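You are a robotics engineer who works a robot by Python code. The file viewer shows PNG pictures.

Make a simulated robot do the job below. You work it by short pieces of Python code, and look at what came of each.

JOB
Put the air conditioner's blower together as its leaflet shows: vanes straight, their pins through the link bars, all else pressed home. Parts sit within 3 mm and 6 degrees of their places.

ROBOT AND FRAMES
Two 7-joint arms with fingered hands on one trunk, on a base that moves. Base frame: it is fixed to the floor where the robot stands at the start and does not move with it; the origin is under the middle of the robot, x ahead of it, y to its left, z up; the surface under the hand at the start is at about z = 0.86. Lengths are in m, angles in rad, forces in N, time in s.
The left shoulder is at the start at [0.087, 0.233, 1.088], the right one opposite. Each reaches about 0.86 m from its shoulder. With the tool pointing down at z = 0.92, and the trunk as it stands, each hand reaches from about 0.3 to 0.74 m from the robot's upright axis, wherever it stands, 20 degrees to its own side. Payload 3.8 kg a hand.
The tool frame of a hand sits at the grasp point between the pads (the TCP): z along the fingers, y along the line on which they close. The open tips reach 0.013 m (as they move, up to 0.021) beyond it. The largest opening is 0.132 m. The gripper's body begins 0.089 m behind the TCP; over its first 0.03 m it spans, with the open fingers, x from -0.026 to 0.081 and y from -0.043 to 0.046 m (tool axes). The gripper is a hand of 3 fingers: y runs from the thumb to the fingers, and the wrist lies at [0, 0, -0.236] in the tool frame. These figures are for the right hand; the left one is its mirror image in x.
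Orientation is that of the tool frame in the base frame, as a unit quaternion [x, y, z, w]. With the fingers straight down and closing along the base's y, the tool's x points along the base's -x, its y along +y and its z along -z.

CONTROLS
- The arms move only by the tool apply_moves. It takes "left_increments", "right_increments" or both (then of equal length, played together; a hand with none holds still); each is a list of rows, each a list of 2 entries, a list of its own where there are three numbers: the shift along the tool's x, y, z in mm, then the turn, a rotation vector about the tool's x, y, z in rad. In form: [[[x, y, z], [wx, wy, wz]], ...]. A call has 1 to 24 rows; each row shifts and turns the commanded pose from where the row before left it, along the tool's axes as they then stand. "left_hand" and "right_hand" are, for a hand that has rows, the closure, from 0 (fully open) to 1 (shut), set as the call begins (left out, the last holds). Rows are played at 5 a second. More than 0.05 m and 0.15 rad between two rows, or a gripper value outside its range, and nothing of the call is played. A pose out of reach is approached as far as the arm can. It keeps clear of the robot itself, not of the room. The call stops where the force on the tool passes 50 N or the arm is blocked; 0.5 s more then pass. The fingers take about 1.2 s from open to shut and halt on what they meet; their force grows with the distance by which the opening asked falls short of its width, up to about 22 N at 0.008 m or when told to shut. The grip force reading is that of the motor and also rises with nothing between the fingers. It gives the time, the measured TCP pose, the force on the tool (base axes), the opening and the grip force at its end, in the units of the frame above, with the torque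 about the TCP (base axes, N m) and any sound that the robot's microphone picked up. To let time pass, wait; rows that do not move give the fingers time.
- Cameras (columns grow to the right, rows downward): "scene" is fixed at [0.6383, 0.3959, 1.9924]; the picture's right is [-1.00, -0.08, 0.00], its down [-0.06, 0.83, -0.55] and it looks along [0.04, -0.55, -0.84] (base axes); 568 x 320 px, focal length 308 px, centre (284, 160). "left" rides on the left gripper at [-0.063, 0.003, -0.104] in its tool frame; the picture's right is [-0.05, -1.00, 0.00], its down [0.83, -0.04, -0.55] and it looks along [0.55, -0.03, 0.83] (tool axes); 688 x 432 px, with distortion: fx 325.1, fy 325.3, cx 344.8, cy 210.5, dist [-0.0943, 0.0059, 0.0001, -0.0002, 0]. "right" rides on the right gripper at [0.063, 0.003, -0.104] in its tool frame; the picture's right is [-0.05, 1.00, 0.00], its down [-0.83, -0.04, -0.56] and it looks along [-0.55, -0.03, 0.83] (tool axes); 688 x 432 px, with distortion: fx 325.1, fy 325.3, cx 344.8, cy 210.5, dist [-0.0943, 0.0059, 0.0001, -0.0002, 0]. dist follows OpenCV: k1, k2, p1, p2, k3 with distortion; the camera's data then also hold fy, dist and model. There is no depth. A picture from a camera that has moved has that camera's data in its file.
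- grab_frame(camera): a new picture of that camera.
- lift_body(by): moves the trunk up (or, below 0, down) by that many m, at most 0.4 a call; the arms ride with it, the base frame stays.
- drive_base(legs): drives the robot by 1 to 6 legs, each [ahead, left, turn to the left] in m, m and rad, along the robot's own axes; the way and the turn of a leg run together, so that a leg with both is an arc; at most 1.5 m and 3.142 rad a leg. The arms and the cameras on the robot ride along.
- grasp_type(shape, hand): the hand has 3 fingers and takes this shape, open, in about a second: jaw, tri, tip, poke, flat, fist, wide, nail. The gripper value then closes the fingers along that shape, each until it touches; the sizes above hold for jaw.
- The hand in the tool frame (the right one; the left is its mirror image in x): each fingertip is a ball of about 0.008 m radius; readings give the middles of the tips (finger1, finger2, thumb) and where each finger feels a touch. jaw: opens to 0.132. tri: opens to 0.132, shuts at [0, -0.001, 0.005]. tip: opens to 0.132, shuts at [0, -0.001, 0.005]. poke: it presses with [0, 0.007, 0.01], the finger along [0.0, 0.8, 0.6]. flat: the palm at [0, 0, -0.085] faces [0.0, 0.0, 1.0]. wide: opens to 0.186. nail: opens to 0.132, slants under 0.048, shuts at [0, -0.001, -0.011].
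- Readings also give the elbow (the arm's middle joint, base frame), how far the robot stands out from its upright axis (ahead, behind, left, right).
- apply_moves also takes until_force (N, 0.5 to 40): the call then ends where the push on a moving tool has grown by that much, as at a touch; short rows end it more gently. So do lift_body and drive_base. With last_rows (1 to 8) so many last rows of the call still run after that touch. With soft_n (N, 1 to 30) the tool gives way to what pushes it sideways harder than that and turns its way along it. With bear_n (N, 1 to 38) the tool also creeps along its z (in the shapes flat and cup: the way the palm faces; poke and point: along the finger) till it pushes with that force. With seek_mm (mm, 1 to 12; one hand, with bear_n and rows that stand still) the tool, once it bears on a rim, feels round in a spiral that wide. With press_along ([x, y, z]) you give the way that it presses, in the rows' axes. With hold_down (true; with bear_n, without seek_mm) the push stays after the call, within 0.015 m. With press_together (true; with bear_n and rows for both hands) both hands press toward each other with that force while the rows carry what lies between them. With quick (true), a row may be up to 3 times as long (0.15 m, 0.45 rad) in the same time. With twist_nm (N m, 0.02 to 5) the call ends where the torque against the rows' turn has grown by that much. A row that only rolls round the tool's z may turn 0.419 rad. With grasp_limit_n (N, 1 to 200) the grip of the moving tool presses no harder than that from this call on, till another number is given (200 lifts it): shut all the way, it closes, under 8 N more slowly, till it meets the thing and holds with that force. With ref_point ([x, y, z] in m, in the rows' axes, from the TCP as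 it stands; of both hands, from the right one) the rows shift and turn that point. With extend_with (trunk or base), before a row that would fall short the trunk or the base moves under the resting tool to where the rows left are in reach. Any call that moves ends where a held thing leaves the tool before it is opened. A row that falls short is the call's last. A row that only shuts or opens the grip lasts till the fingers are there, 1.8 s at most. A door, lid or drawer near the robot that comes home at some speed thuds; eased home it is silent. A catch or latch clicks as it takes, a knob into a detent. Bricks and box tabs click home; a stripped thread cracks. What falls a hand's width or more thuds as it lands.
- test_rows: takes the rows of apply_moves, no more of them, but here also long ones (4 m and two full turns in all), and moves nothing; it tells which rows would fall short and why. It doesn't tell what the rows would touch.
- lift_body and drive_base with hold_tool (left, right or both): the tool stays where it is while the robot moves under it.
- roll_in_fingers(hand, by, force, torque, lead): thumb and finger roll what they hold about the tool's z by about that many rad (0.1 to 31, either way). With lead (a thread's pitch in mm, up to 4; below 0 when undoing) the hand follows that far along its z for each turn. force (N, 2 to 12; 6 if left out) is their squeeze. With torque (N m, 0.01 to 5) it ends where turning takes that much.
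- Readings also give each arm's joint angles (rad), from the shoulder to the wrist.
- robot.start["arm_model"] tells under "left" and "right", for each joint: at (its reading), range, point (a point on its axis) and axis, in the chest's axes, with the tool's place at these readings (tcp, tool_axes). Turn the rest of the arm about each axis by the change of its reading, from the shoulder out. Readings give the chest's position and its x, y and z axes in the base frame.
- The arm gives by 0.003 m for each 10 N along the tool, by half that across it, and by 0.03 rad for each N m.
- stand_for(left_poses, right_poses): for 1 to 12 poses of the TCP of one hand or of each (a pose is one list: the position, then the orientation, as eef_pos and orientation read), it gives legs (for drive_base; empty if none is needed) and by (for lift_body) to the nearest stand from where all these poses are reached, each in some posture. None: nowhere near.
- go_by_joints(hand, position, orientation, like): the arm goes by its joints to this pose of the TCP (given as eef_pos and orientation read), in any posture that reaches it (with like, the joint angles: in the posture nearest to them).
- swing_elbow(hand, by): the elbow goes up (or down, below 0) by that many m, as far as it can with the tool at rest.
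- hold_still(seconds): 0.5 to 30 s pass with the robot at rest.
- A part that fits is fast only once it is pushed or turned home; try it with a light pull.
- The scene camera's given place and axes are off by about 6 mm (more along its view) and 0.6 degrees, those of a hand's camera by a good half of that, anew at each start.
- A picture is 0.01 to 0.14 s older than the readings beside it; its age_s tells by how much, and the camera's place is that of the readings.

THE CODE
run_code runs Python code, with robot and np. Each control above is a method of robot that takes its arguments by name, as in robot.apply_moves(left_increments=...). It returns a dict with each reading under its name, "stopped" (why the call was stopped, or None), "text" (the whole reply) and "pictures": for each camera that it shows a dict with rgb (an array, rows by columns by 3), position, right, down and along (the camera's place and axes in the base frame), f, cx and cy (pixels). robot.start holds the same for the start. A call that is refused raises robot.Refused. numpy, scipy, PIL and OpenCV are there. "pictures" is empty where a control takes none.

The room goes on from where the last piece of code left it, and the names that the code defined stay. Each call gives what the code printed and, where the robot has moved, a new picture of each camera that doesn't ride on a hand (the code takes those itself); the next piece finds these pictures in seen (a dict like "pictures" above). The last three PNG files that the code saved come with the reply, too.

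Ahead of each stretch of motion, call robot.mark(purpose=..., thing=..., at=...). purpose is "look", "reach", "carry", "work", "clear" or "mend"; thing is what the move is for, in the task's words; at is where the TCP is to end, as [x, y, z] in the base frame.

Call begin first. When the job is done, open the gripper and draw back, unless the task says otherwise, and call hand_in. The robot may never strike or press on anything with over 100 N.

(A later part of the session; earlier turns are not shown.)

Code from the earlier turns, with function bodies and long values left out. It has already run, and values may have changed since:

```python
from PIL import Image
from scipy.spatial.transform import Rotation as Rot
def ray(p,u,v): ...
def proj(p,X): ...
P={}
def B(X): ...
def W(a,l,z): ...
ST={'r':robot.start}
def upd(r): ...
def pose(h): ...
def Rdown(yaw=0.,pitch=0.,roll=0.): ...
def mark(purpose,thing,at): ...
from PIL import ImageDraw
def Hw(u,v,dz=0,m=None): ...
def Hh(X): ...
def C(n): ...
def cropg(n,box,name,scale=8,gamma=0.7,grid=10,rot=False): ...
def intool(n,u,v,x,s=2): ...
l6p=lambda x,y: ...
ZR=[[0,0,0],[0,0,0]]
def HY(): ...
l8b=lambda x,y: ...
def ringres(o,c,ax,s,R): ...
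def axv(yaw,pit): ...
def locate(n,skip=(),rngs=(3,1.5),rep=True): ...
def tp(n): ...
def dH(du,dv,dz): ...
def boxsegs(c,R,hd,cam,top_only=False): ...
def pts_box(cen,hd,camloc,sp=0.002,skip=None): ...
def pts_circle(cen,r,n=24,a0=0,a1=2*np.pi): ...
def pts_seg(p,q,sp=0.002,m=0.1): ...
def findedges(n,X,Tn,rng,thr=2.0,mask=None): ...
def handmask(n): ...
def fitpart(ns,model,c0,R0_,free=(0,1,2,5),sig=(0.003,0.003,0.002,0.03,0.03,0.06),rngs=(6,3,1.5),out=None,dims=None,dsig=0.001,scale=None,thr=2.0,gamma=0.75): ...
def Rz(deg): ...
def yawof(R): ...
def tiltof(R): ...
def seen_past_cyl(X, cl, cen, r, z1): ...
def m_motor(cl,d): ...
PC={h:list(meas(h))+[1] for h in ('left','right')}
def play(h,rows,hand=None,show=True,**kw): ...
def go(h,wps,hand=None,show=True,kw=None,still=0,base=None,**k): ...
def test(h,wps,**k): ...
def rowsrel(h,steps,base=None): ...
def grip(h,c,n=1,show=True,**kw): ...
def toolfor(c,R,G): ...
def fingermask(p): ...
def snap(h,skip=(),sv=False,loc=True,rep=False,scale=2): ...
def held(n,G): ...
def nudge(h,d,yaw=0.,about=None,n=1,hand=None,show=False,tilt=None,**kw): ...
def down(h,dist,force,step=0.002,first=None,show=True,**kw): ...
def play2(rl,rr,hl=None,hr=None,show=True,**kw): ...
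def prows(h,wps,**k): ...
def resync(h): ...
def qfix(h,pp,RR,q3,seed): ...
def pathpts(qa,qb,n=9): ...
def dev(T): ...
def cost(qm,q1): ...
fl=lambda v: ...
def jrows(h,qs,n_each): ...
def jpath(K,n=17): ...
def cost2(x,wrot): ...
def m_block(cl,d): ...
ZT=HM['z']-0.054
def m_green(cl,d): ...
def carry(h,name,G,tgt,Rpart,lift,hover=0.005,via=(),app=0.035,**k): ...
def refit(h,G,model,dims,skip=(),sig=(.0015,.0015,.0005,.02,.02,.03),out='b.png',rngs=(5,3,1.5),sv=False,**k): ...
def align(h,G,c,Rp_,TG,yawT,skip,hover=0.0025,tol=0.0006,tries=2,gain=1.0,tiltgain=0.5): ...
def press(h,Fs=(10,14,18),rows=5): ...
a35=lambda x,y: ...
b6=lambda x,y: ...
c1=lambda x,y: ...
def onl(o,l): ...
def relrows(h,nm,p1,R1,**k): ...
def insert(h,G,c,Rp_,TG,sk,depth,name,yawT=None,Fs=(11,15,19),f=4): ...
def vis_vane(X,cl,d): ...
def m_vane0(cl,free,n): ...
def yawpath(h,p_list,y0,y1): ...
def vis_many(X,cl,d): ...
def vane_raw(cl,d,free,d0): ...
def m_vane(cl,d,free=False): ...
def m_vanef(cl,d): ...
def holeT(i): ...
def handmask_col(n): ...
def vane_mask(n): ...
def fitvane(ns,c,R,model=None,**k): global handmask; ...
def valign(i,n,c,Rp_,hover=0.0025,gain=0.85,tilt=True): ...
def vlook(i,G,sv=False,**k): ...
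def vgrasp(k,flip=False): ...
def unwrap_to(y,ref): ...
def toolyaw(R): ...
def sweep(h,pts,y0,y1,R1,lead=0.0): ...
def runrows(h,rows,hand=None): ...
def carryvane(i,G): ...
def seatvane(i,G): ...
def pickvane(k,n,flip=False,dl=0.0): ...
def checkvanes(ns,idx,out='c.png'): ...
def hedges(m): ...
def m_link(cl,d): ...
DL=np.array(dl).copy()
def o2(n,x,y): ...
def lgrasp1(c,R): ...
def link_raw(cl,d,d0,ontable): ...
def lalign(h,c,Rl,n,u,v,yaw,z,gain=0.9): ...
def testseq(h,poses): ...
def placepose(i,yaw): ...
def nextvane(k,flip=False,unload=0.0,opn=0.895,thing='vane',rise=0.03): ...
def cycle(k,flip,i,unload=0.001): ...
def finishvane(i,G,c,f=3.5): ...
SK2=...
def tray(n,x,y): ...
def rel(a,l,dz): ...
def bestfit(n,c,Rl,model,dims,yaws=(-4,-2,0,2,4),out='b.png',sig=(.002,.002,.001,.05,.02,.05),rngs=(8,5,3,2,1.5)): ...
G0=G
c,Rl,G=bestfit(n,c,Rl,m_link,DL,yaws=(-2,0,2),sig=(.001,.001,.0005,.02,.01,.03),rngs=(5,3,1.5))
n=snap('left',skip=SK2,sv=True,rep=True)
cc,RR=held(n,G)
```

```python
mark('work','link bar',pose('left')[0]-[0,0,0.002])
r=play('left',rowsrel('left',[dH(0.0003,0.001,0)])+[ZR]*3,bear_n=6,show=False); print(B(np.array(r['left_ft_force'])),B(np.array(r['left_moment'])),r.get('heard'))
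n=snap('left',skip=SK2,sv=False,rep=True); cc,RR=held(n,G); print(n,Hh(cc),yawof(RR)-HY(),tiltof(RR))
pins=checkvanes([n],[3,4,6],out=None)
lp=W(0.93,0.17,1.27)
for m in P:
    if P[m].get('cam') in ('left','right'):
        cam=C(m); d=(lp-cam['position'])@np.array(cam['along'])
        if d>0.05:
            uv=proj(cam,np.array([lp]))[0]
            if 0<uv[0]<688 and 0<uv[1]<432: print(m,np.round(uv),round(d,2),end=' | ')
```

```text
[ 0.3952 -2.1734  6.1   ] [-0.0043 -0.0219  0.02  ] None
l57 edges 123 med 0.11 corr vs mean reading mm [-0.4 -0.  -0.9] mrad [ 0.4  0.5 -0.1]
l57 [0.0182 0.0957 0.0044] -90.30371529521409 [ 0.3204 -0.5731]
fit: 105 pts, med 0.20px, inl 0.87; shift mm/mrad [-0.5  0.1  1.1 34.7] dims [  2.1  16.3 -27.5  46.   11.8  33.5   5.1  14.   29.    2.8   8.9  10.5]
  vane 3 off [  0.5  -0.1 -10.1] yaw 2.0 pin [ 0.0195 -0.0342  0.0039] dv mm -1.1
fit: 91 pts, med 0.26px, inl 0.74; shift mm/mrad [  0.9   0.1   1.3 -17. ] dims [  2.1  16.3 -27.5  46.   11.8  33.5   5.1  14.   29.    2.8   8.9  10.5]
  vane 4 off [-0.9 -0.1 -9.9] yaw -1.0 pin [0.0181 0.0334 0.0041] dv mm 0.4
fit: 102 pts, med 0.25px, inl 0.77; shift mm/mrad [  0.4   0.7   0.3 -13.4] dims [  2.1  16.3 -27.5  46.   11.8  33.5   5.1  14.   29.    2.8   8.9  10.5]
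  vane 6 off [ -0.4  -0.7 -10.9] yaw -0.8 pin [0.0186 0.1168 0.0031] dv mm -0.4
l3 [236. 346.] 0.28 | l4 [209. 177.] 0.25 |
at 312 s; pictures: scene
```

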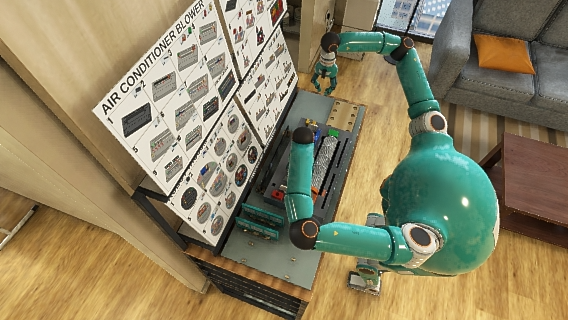

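View /workdir/runs/start0/l4.png

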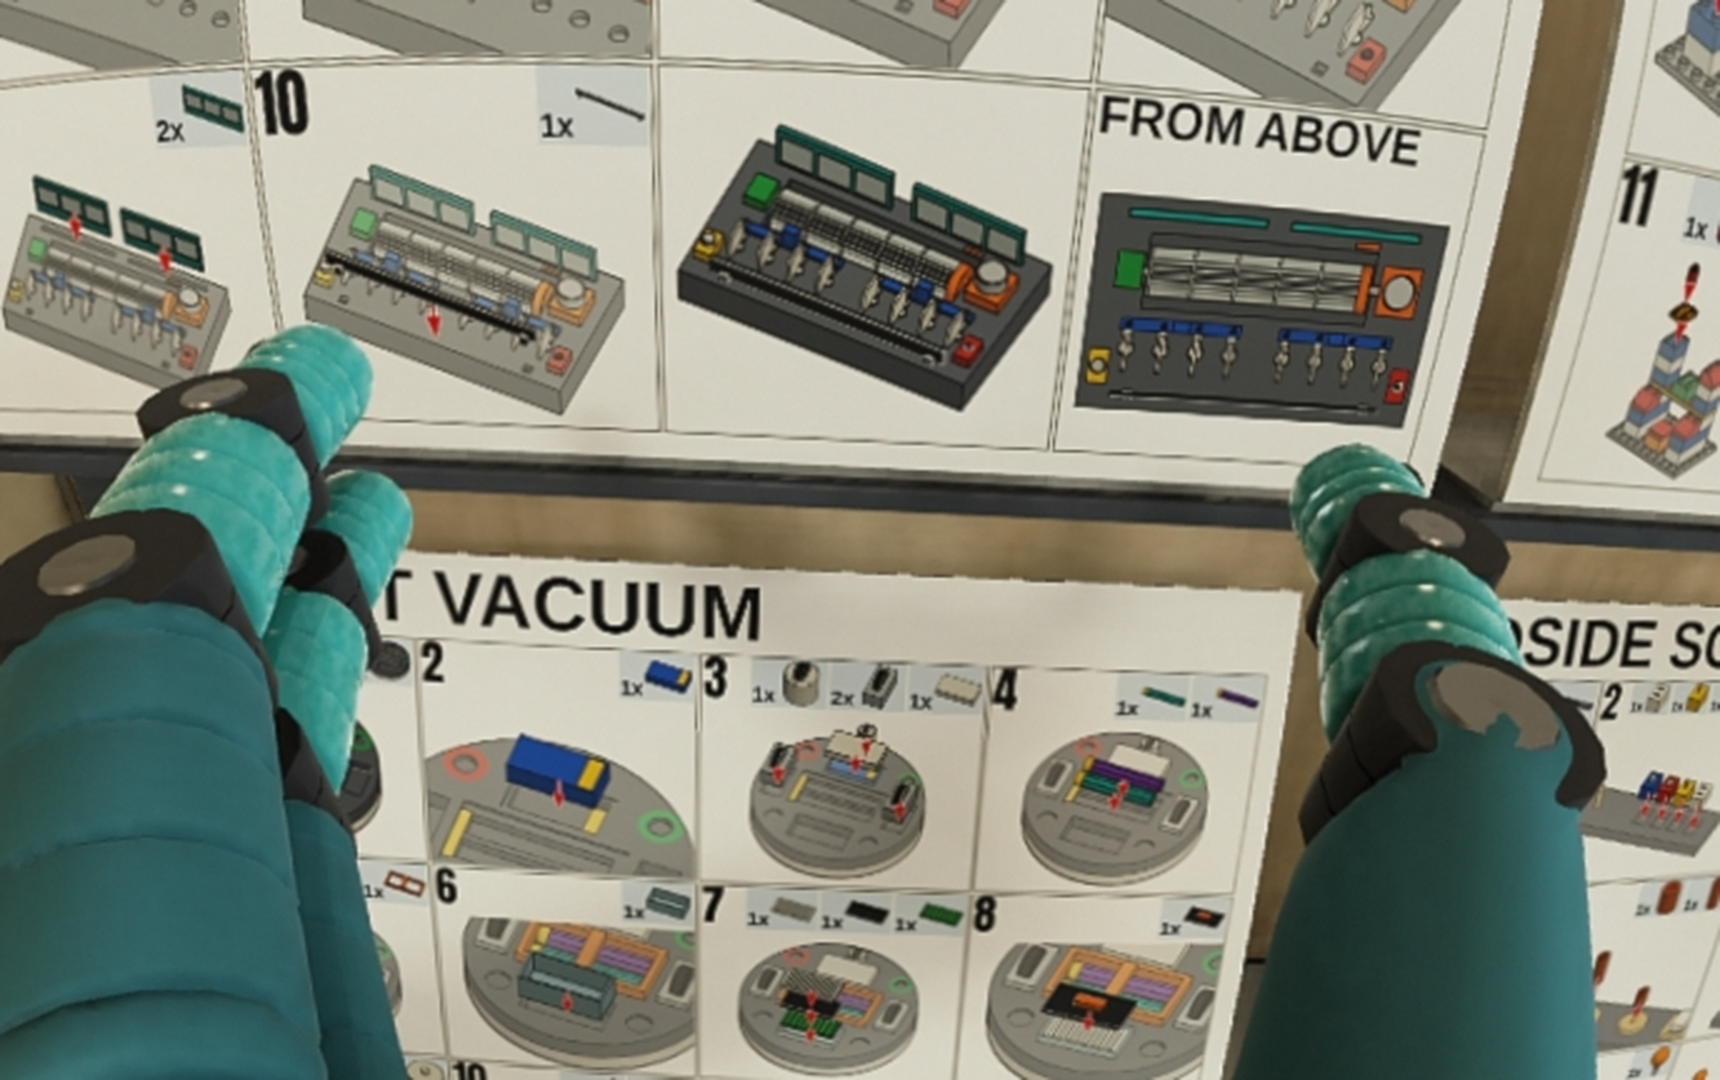

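View /workdir/runs/start0/l3.png

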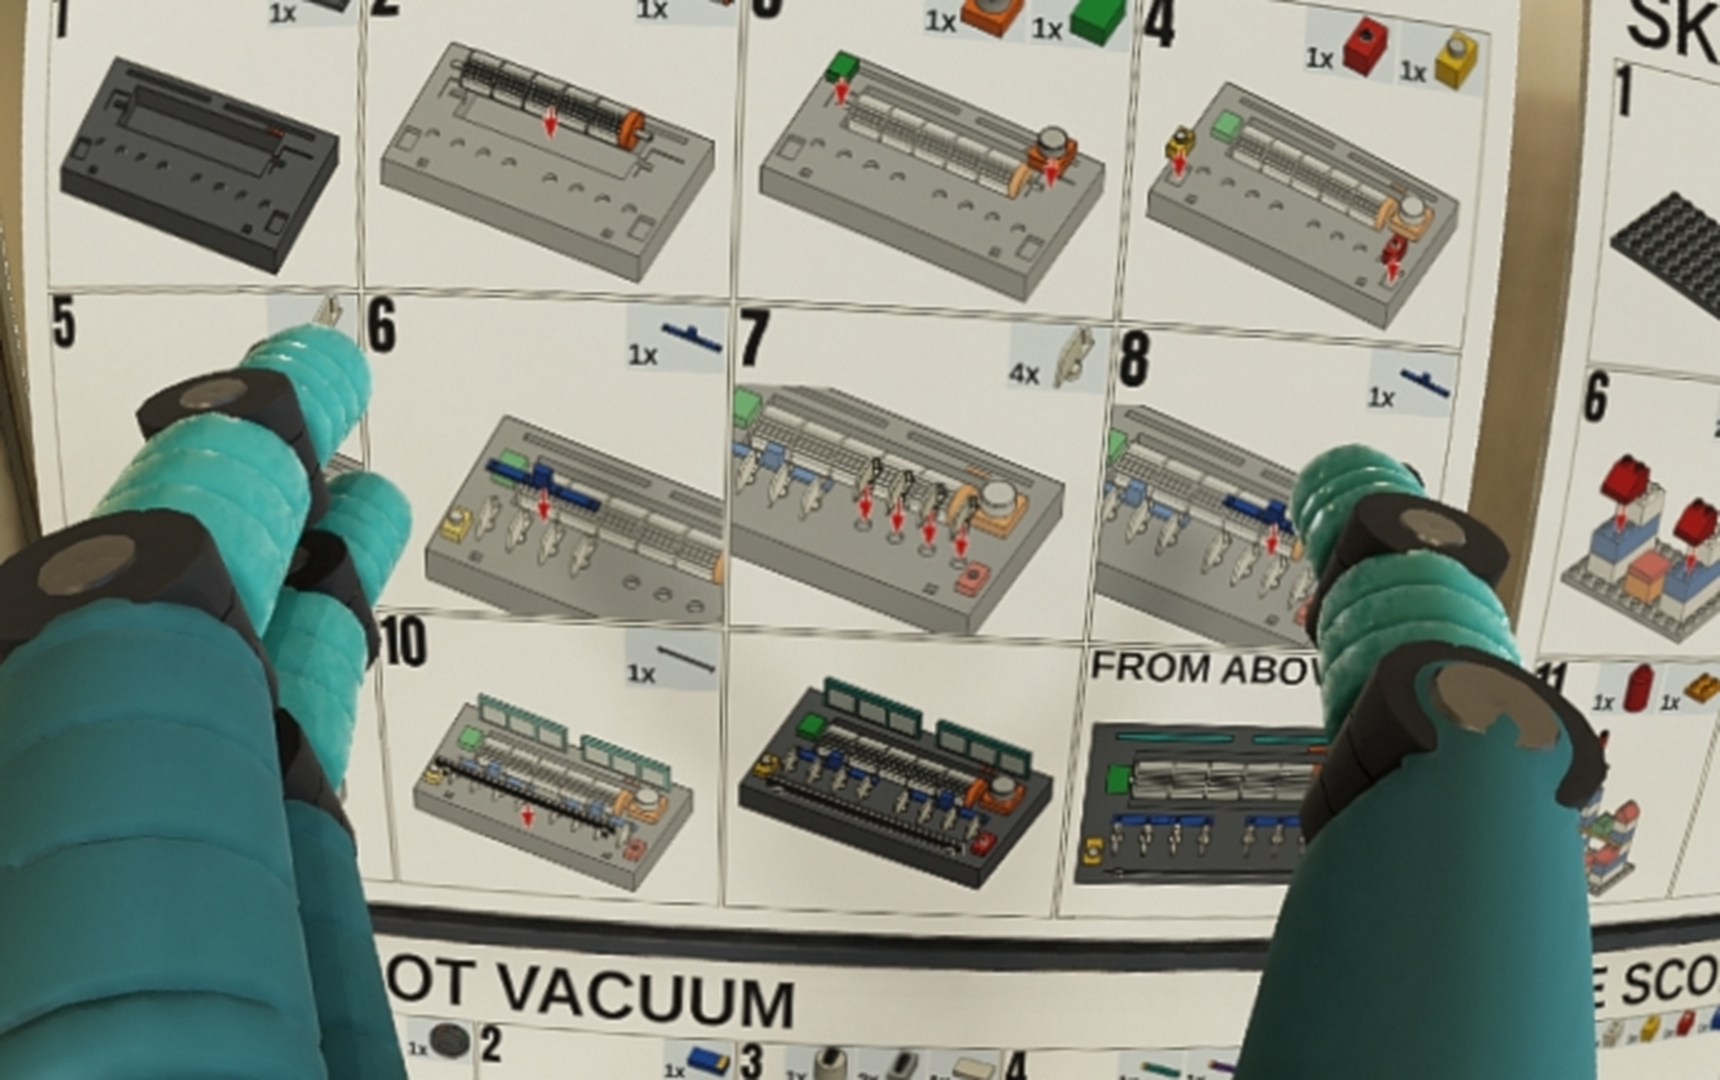

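```python
def m_filt(cl,d):
    hl,ht,H,wb,wt,we,wm,wi=d; ps=[]
    ps+=pts_box([0,0,H/2],np.array([hl,ht,H/2]),cl,sp=0.004) if False else []
    def seg(p,q,n,m=0.08):
        p,q=np.array(p,float),np.array(q,float); return [np.r_[p+(q-p)*t,(q-p)/np.linalg.norm(q-p)] for t in np.linspace(m,1-m,n)]
    for s in (-1,1):
        ps+=seg([-hl,s*ht,H],[hl,s*ht,H],40,0.03)+seg([s*hl,-ht,H],[s*hl,ht,H],5,0.2)
        if s*cl[1]>0.008:
            ps+=seg([-hl,s*ht,0],[hl,s*ht,0],40,0.03)
            for e in (-1,1): ps+=seg([e*hl,s*ht,0],[e*hl,s*ht,H],20)
            if s*cl[1]>0.03:
                for x0,x1 in ((-we,-wm),(-wi,wi),(wm,we)):
                    ps+=seg([x0,s*ht,wt],[x1,s*ht,wt],10)
                    for x,sg in ((x0,-1),(x1,1)):
                        if sg*(cl[0]-x)>0: ps+=seg([x,s*ht,wb],[x,s*ht,wt],10)
        if s*cl[0]>0.085:
            ps+=seg([s*hl,-ht,0],[s*hl,ht,0],5,0.2)
            for e in (-1,1):
                if e*cl[1]<=0.008: ps+=seg([s*hl,e*ht,0],[s*hl,e*ht,H],20)
    return np.array(ps)
DF=np.array([0.08,0.004,0.08,0.024,0.072,0.074,0.028,0.023])
F2=(W(0.7295,0.156,ZT),Rz(0)); F1=(W(0.7295,0.211,ZT),Rz(0))
c,R,dm=fitpart(['r56','r62','l47','l50'],m_filt,*F2,free=(0,1,3,5),sig=(.002,.002,.001,.01,.02,.02),dims=DF,dsig=0.002,rngs=(6,4,3,2,1.5),out='a.png'); print(B(c),yawof(R),tiltof(R)); F2=(c,R); dF=dm
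n=snap('right',skip=SK2,sv=True,rep=True); print(n)
cropg('r2',[370,0,620,50],'b.png',scale=6)
```

```text
fit: 467 pts, med 0.24px, inl 0.83; shift mm/mrad [-0.6 -0.6 -3.5 -8.6] dims [80.2  3.9 80.2 24.  68.7 74.7 28.7 24. ]
[0.7289 0.1554 0.8714] -0.4943413178733089 [-0.1988  0.0009]
r63 edges 115 med 0.09 corr vs mean reading mm [-0.4 -0.4 -0.6] mrad [-0.8  0.4  0.1]
r63
at 312 s; pictures: a.png, r63.png, b.png
```

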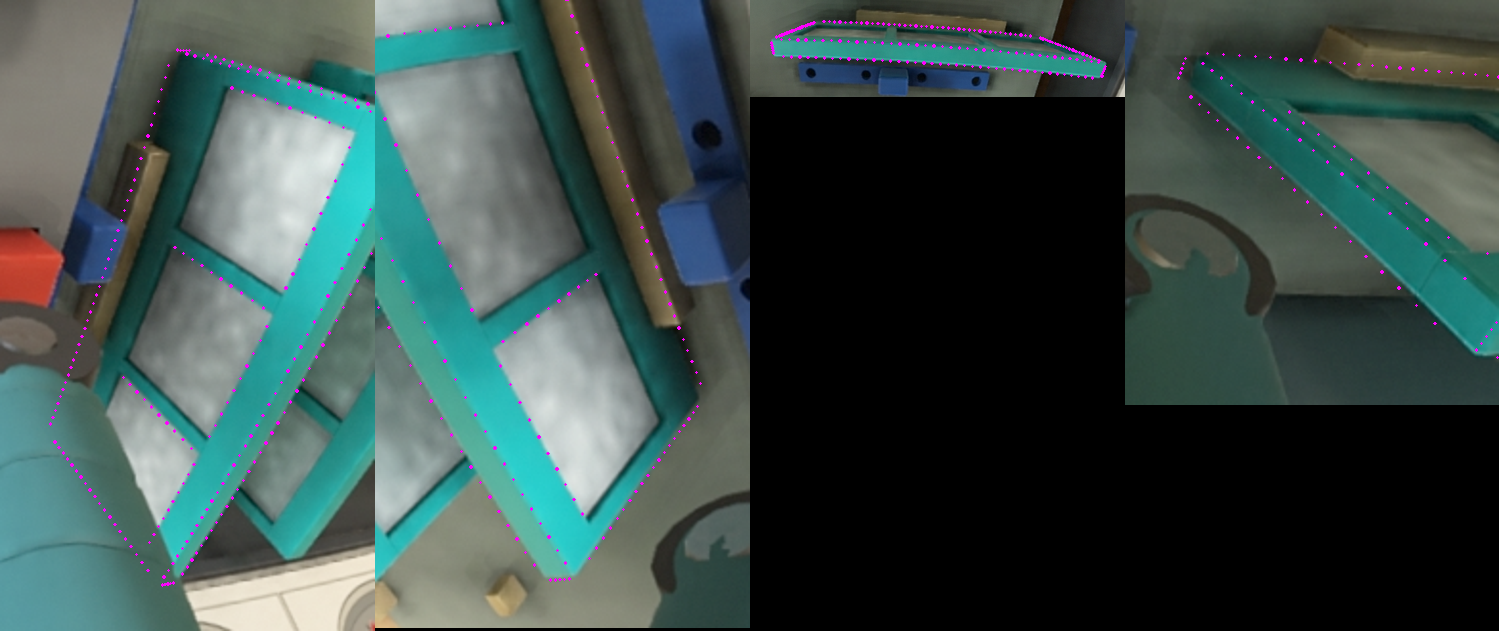

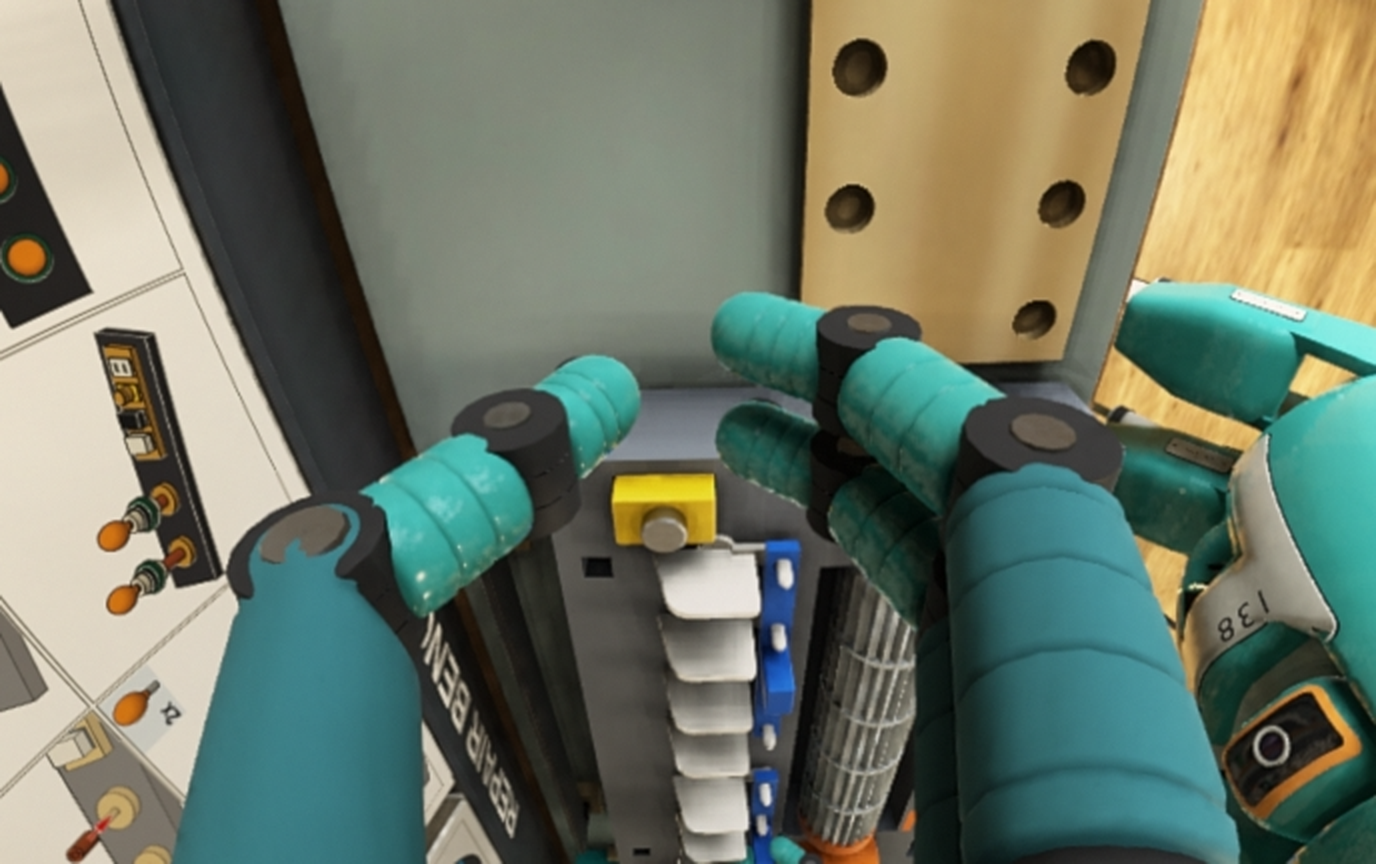

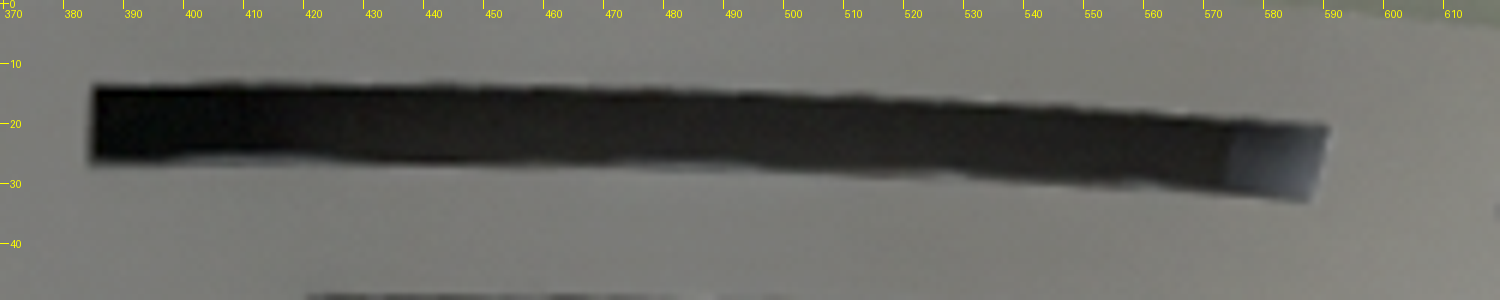

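```python
o,d=ray(C('r2'),574.5,26); ho=Hh(o); hd=Hh(o+d)-ho; s=(-0.0951+0.0808-ho[1])/hd[1]; print('slot floor',ho+s*hd)
DF=np.array([0.08,0.004,0.080,0.024,0.0687,0.0747,0.0287,0.024])
FX=-0.028; FZ=0.0745; FROLL=2.4
def fgrasp(c,R):
    Rg=Rdown(yawof(R)+180,0,FROLL); return c+R.apply([FX,0,FZ])-Rg.apply([0,-0.0003,0.0046]),Rg
F2=(F2[0],Rz(yawof(F2[1])))
pg,Rg=fgrasp(*F2); p0,R0=PC['left'][:2]
if test('left',[(p0+[0,0,0.045],R0),((p0+pg)/2+[0,0,0.05],Rdown(136)),(pg+[0,0,0.03],Rg),(pg,Rg)],n=18):
    mark('clear','link bar',p0+[0,0,0.045])
    play('left',rowsrel('left',[np.array([0,0,0.003])])+[ZR],0.80,show=False); resync('left')
    p0,R0=PC['left'][:2]
    runrows('left',prows('left',[(p0+[0,0,0.045],R0)],n=3))
    mark('reach','filter',pg)
    r=upd(robot.grasp_type(shape='jaw',hand='left'))
    p0,R0=PC['left'][:2]
    wl=[((p0+pg+[0,0,0.045])/2+[0,0,0.008],Rdown(136,0,1)),(pg+[0,0,0.045],Rg),(pg+[0,0,0.026],Rg)]
    r=runrows('left',prows('left',wl,blend=0.012,step=0.035,rstep=0.135),0.81)
    n=snap('left',skip=SK2,sv=True,rep=True); print(n)
    c,R,dm=fitpart([n],m_filt,*F2,free=(0,1,3,5),sig=(.001,.001,.001,.004,.02,.01),dims=DF,dsig=0.00002,rngs=(4,3,2,1.5),out='a.png'); print(B(c),yawof(R),tiltof(R))
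```

```text
slot floor [-0.1011 -0.0143 -0.02  ]
18 rows: every row is in reach
t=313.6 stopped=None
 left: B=[ 0.6511 -0.0219  1.0051] H=[0.0207 0.0958 0.0797] ypr=[92.74  1.09  0.45] F=[-0.5  0.4 -0.3] M=[-0.01  0.01 -0.02] w=0.0269 g=0.1 q=[ 2.21  0.85 -1.21  1.63 -1.28  1.78  1.35]
   meas-cmd mm [ 1.6 -0.   1.8] deg [-0.02 -0.03 -0.01]
t=317.8 stopped=None
 left: B=[0.6987 0.1555 0.9773] H=[0.0618 0.2748 0.0519] ypr=[179.41  -0.21   2.29] F=[0.1 0.4 0.3] M=[ 0.02 -0.01 -0.02] w=0.0262 g=0.0 q=[ 2.1   1.28 -1.31  1.64 -1.29  1.66  2.41]
   meas-cmd mm [-2.2 -0.   0.8] deg [ 0.11 -0.21 -0.1 ]
l58 edges 14 med 0.16 corr vs mean reading mm [-0.  -0.5  0.2] mrad [-0.2  0.   0. ]
l58
fit: 135 pts, med 0.12px, inl 0.93; shift mm/mrad [-0.   0.6  0.7 -1.1] dims [80.   4.  80.  24.  68.7 74.7 28.7 24. ]
[0.7289 0.156  0.8714] -0.5552710802047852 [ 0.0429 -0.0004]
at 318 s; pictures: scene, l58.png, a.png
```

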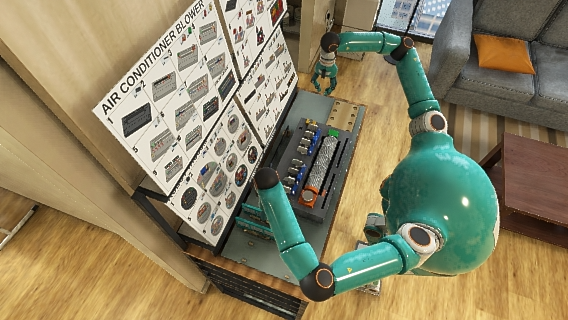

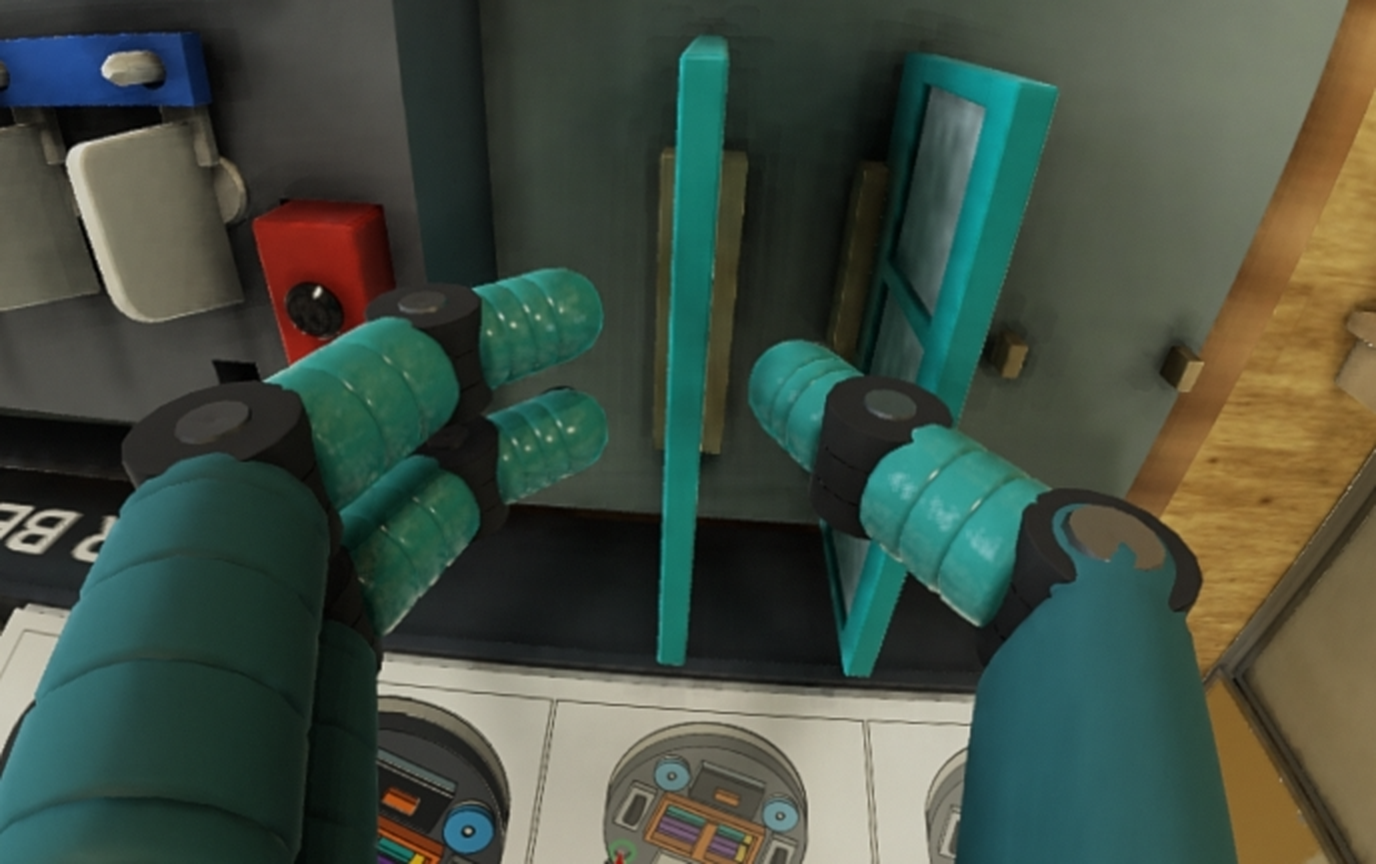

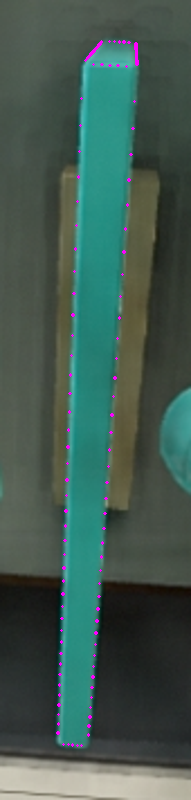

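```python
F2=(c,Rz(yawof(R)))
c1f,R1f,_=fitpart(['l58'],m_filt,*F1,free=(0,1,3,5),sig=(.002,.002,.001,.004,.02,.02),dims=DF,dsig=0.00002,rngs=(6,4,3,2,1.5),out=None); print('f1',B(c1f),yawof(R1f),tiltof(R1f)); F1=(c1f,Rz(yawof(R1f)))
def pickfilter(n,F):
    pg,Rg=fgrasp(*F)
    r=play('left',relrows('left',n,pg,Rg,n=4),show=False)
    m=snap('left',skip=SK2); c,R,_=fitpart([m],m_filt,*F,free=(0,1,2,5),sig=(.001,.0015,.001,.004,.02,.005),dims=DF,dsig=0.00002,rngs=(5,3,1.5),out=None)
    pg,Rg=fgrasp(c,F[1]); t,R=tp(m); e=R.inv().apply(pg-t)*1000; print(' grasp err',np.round(e,1),r['left_ft_force'],r.get('left_touch'))
    if np.linalg.norm(e)>5: return None
    e[np.abs(e)<0.6]=0; e[0]*=0.5
    r=play('left',[[fl(e*0.8),[0,0,0]]]+[ZR]*4,1.0,show=True,grasp_limit_n=20); print(r['left_fingertips'])
    m=snap('left',skip=SK2,sv=True); c,R,G=bestfit(m,c,F[1],m_filt,DF,yaws=(-1.5,0,1.5),sig=(.001,.0015,.001,.03,.005,.03),rngs=(5,3,2,1.5),out='a.png'); print(m,B(c),G[0])
    return G
G=pickfilter('l58',F2)
```

```text
fit: 158 pts, med 0.29px, inl 0.77; shift mm/mrad [ -0.5   1.9   3.7 -12.8] dims [80.   4.  80.  24.  68.7 74.7 28.7 24. ]
f1 [0.729  0.2129 0.8714] -0.7339621404308488 [ 0.2099 -0.0013]
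fit: 86 pts, med 0.16px, inl 0.92; shift mm/mrad [0.3 0.  1.7 1.4] dims [80.   4.  80.  24.  68.7 74.7 28.7 24. ]
 grasp err [-0.5 -0.5 -1.4] [0.3, 0.5, 0.5] None
t=320.3 stopped=None
 left: B=[0.7035 0.1577 0.9521] H=[0.0666 0.2772 0.0267] ypr=[179.4   -0.13   2.53] F=[ 0.5 -0.3 -0.7] M=[-0.06 -0.03  0.03] w=0.0037 g=20.7 q=[ 2.06  1.28 -1.32  1.65 -1.31  1.62  2.4 ]
   meas-cmd mm [1.  0.8 0.3] deg [-0.17 -0.05 -0.08]
 left_mean force: [0.06, -0.04, 0.26] | left_touch: [[-0.0106, 0.0032, 0.0047], [0.0119, 0.0034, 0.0053], [0.0, -0.0048, 0.0042]] | right_mean force: [0.01, 0.2, -0.03]
[[-0.0119, 0.0074, 0.0043], [0.0119, 0.0098, 0.0048], [0.0001, -0.0116, 0.0045]]
fit: 78 pts, med 0.15px, inl 0.99; shift mm/mrad [-0.  -0.   0.  -0.1  0.4  0.1] dims [80.   4.  80.  24.  68.7 74.7 28.7 24. ]
 part [ 0.0926  0.2768 -0.0523] yaw 1.02 tilt [-0.8818  0.1374]
l60 [0.7295 0.1564 0.8731] [ 0.0267 -0.0032  0.0785]
at 320 s; pictures: scene, l60.png, a.png
```

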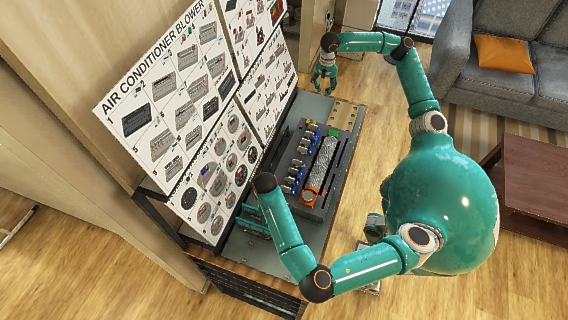

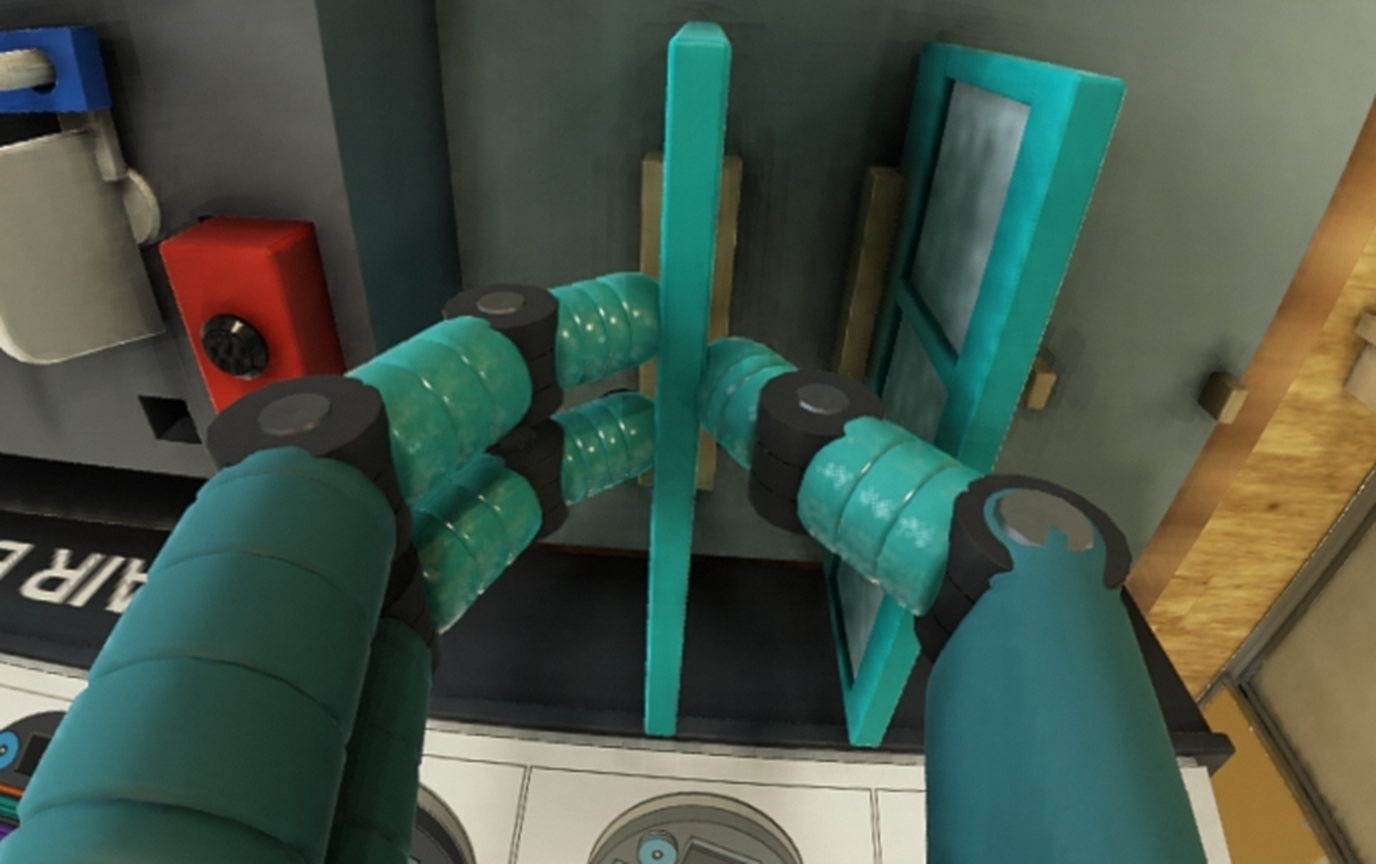

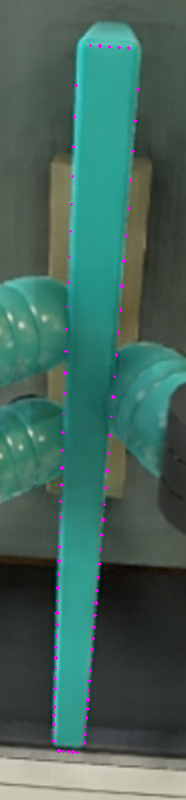

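```python
def m_filt(cl,d):
    hl,ht,H,wb,wt,we,wm,wi=d; ps=[]
    def seg(p,q,n,m=0.08):
        p,q=np.array(p,float),np.array(q,float); return [np.r_[p+(q-p)*t,(q-p)/np.linalg.norm(q-p)] for t in np.linspace(m,1-m,n)]
    for s in (-1,1):
        ps+=seg([-hl,s*ht,H],[hl,s*ht,H],40,0.03)+seg([s*hl,-ht,H],[s*hl,ht,H],5,0.2)
        if s*cl[1]>0.008:
            ps+=seg([-hl,s*ht,Z0F],[hl,s*ht,Z0F],40,0.03)
            for e in (-1,1): ps+=seg([e*hl,s*ht,Z0F],[e*hl,s*ht,H],20)
        if s*cl[0]>0.081:
            if Z0F==0: ps+=seg([s*hl,-ht,0],[s*hl,ht,0],5,0.25)
            for e in (-1,1):
                if e*cl[1]<=0.008: ps+=seg([s*hl,e*ht,Z0F],[s*hl,e*ht,H],14)
    return np.array(ps)
Z0F=0
c,R=held('l60',G); print(R.inv().apply(C('l60')['position']-c))
c,R,G=bestfit('l60',c,R,m_filt,DF,yaws=(0,),sig=(.001,.0015,.001,.03,.005,.03),rngs=(3,2,1.5),out=None); print(B(c),G[0])
SLOT={-1:Hw(-0.1022,-0.0951,0),1:Hw(-0.1022,0.0951,0)}; RF=Rz(HY()-90)
pt,Rt=toolfor(SLOT[-1],RF,G)
r=carry('left','filter',G,SLOT[-1],RF,lift=1.058,hover=0.006,app=0.04,via=[(np.r_[(W(0.57,0.0,0))[:2],1.06],Rdown(115,0,2.4))])
if r is not None:
    n=snap('left',skip=SK2+('slt-1',),sv=True,rep=True); c,R=held(n,G)
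    c,R,G=bestfit(n,c,R,m_filt,DF,yaws=(-4,-2,0,2),sig=(.001,.002,.001,.03,.01,.03),rngs=(5,3,2,1.5)); print(n,G[0])
```

```text
[-0.0849  0.0014  0.173 ]
fit: 111 pts, med 0.14px, inl 0.98; shift mm/mrad [-0.1 -0.   0.1 -0.3  1.5 -0.1] dims [80.   4.  80.  24.  68.7 74.7 28.7 24. ]
 part [ 0.092   0.2759 -0.0517] yaw 1.0 tilt [-1.5197  0.5126]
[0.7288 0.1555 0.8737] [ 0.0261 -0.0023  0.078 ]
20 rows: every row is in reach
t=326.2 stopped=None
 left: B=[ 0.5221 -0.1807  1.01  ] H=[-0.1025 -0.0675  0.0846] ypr=[88.68 -0.76  1.28] F=[ 1.   0.2 -0.1] M=[ 0.    0.02 -0.01] w=0.0035 g=20.5 q=[ 2.35  0.47 -1.17  1.66 -1.21  1.69  1.72]
   meas-cmd mm [ 0.1 -0.   0.9] deg [-0.12  0.27  0.29]
 left_touch: [[-0.012, 0.0028, 0.0048], [0.012, 0.0039, 0.0053], [-0.0002, -0.0051, 0.0041]]
l61 edges 74 med 0.17 corr vs mean reading mm [-0.7 -0.4 -0.7] mrad [-0.4  1.3 -0.5]
fit: 105 pts, med 0.23px, inl 0.92; shift mm/mrad [ 0.   0.  -0.1  0.2 -0.2  0.1] dims [80.   4.  80.  24.  68.7 74.7 28.7 24. ]
 part [-0.101  -0.0942  0.003 ] yaw -90.19 tilt [ 0.247  -1.2472]
l61 [ 0.0253 -0.0044  0.0805]
at 326 s; pictures: scene, l61.png, b.png
```

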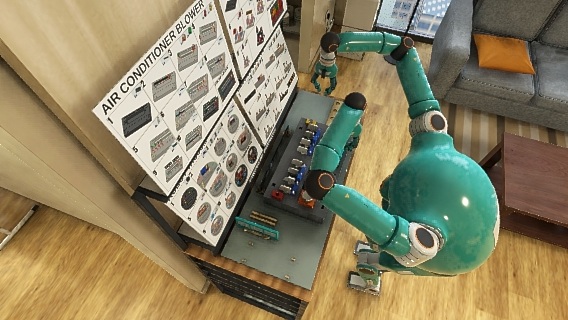

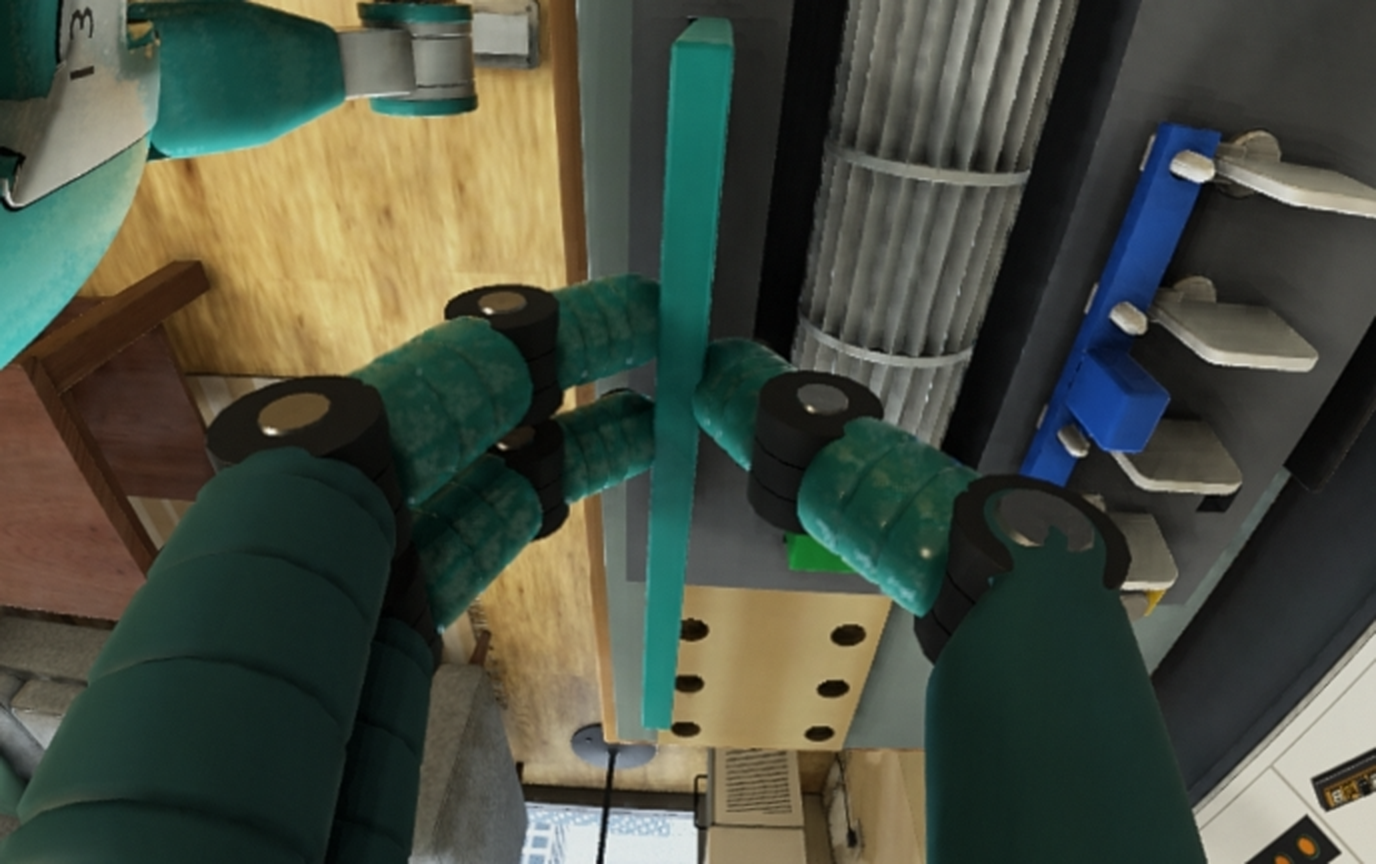

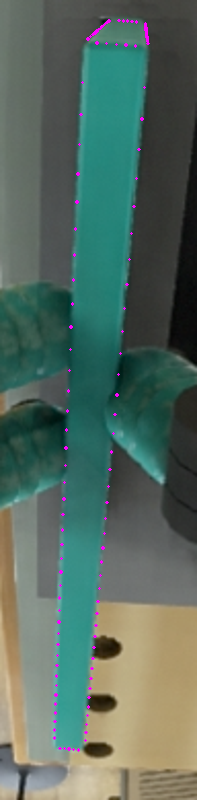

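```python
def slotview(n,c,R,s,name='a.png'):
    box=[320,0,380,36]; sc=16; cropg(n,box,name,scale=sc,gamma=0.55)
    im=Image.open(name); d=ImageDraw.Draw(im)
    def dot(X,col):
        for u in proj(C(n),np.array(X)):
            x,y=(u[0]+.5-box[0])*sc,(u[1]+.5-box[1])*sc; d.ellipse([x-3,y-3,x+3,y+3],fill=col)
    dot([Hw(-0.1022+e*0.0047,s*0.0951+0.0808,0) for e in (-1,1)],(255,255,0))
    dot([c+R.apply([-0.08,e*0.004,0]) for e in (-1,1)],(255,0,255)); im.save(name)
    print('ends',[np.round((Hh(c+R.apply([x,0,0]))-Hh(SLOT[s])-[0,-x,0])*1000,1) for x in (-0.08,0.08)])
slotview('l61',c,R,-1)
```

```text
ends [array([1.5, 0.9, 3.4]), array([0.9, 0.9, 2.6])]
at 326 s; pictures: a.png
```

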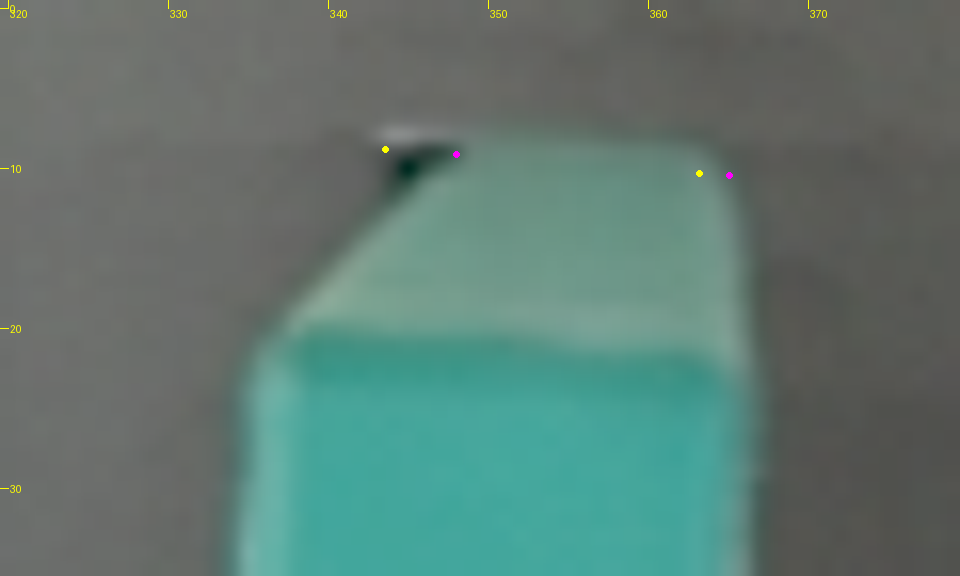

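```python
def flook(s,G,sv=False,wide=False):
    n=snap('left',skip=SK2+('slt%d'%s,)+tuple('slt%d'%k for k in FDONE),sv=sv); c,R=held(n,G)
    c,R,_=fitpart([n],m_filt,c,R,free=(0,1,2,3,4,5),sig=(.0005,.001,.0001,.015,.002,.01),dims=DF,dsig=0.00002,rngs=(3,2,1.5),out=None)
    t,Rt=tp(n); print(' ',n,'off',np.round((Hh(c)-Hh(SLOT[s]))*1000,1),'yaw',round(yawof(R)-HY()+90,2),'tilt',np.round(tiltof(R),2)); return n,c,R,(Rt.inv().apply(c-t),Rt.inv()*R)
FDONE=[]
def falign(n,c,R,s,z=0.003,gain=0.85):
    e=Hh(SLOT[s])+[0,0,z]-Hh(c); ey=(HY()-90-yawof(R)+90)%180-90; tl=-tiltof(R)*0.8; tl[np.abs(tl)<0.35]=0
    nudge('left',dH(*e)*gain,yaw=ey if abs(ey)>0.15 else 0,about=c-tp(n)[0],tilt=tl,n=2)
falign('l61',c,R,-1)
n,c,R,G=flook(-1,G); slotview(n,c,R,-1)
e=Hh(SLOT[-1])-Hh(c)
if np.linalg.norm(e[:2])<0.0016:
    r=down('left',Hh(c)[2]+0.021,4,step=0.003,first=dH(e[0]*.8,e[1]*.8,0))
    n,c,R,G2=flook(-1,G,sv=True)
```

```text
fit: 103 pts, med 0.24px, inl 0.93; shift mm/mrad [ 0.3  0.4  0.   3.2 -0.2  9.2] dims [80.   4.  80.  24.  68.7 74.7 28.7 24. ]
  l62 off [ 1.1 -0.3  2.8] yaw 0.27 tilt [ 0.34 -0.82]
ends [array([ 0.7, -0.3,  3.3]), array([ 1.5, -0.3,  2.3])]
t=329.0 stopped=None
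 left: B=[ 0.5215 -0.182   0.9847] H=[-0.103  -0.0688  0.0593] ypr=[88.58 -0.61  1.88] F=[-0.5  0.1  0. ] M=[ 0.01 -0.01  0.01] w=0.0031 g=19.9 q=[ 2.31  0.46 -1.2   1.68 -1.24  1.66  1.73]
   meas-cmd mm [ 0.1 -0.8 -0.9] deg [ 0.08 -0.19 -0.06]
 left_touch: [[-0.0106, 0.0028, 0.0048], [0.0124, 0.0026, 0.0046], [-0.0004, -0.0051, 0.0042]]
fit: 105 pts, med 0.27px, inl 0.79; shift mm/mrad [-0.  -0.2  0.  -1.5 -0.5 -1.2] dims [80.   4.  80.  24.  68.7 74.7 28.7 24. ]
  l63 off [  0.4  -0.1 -20.9] yaw 0.23 tilt [ 0.41 -0.79]
at 329 s; pictures: scene, a.png, l63.png
```

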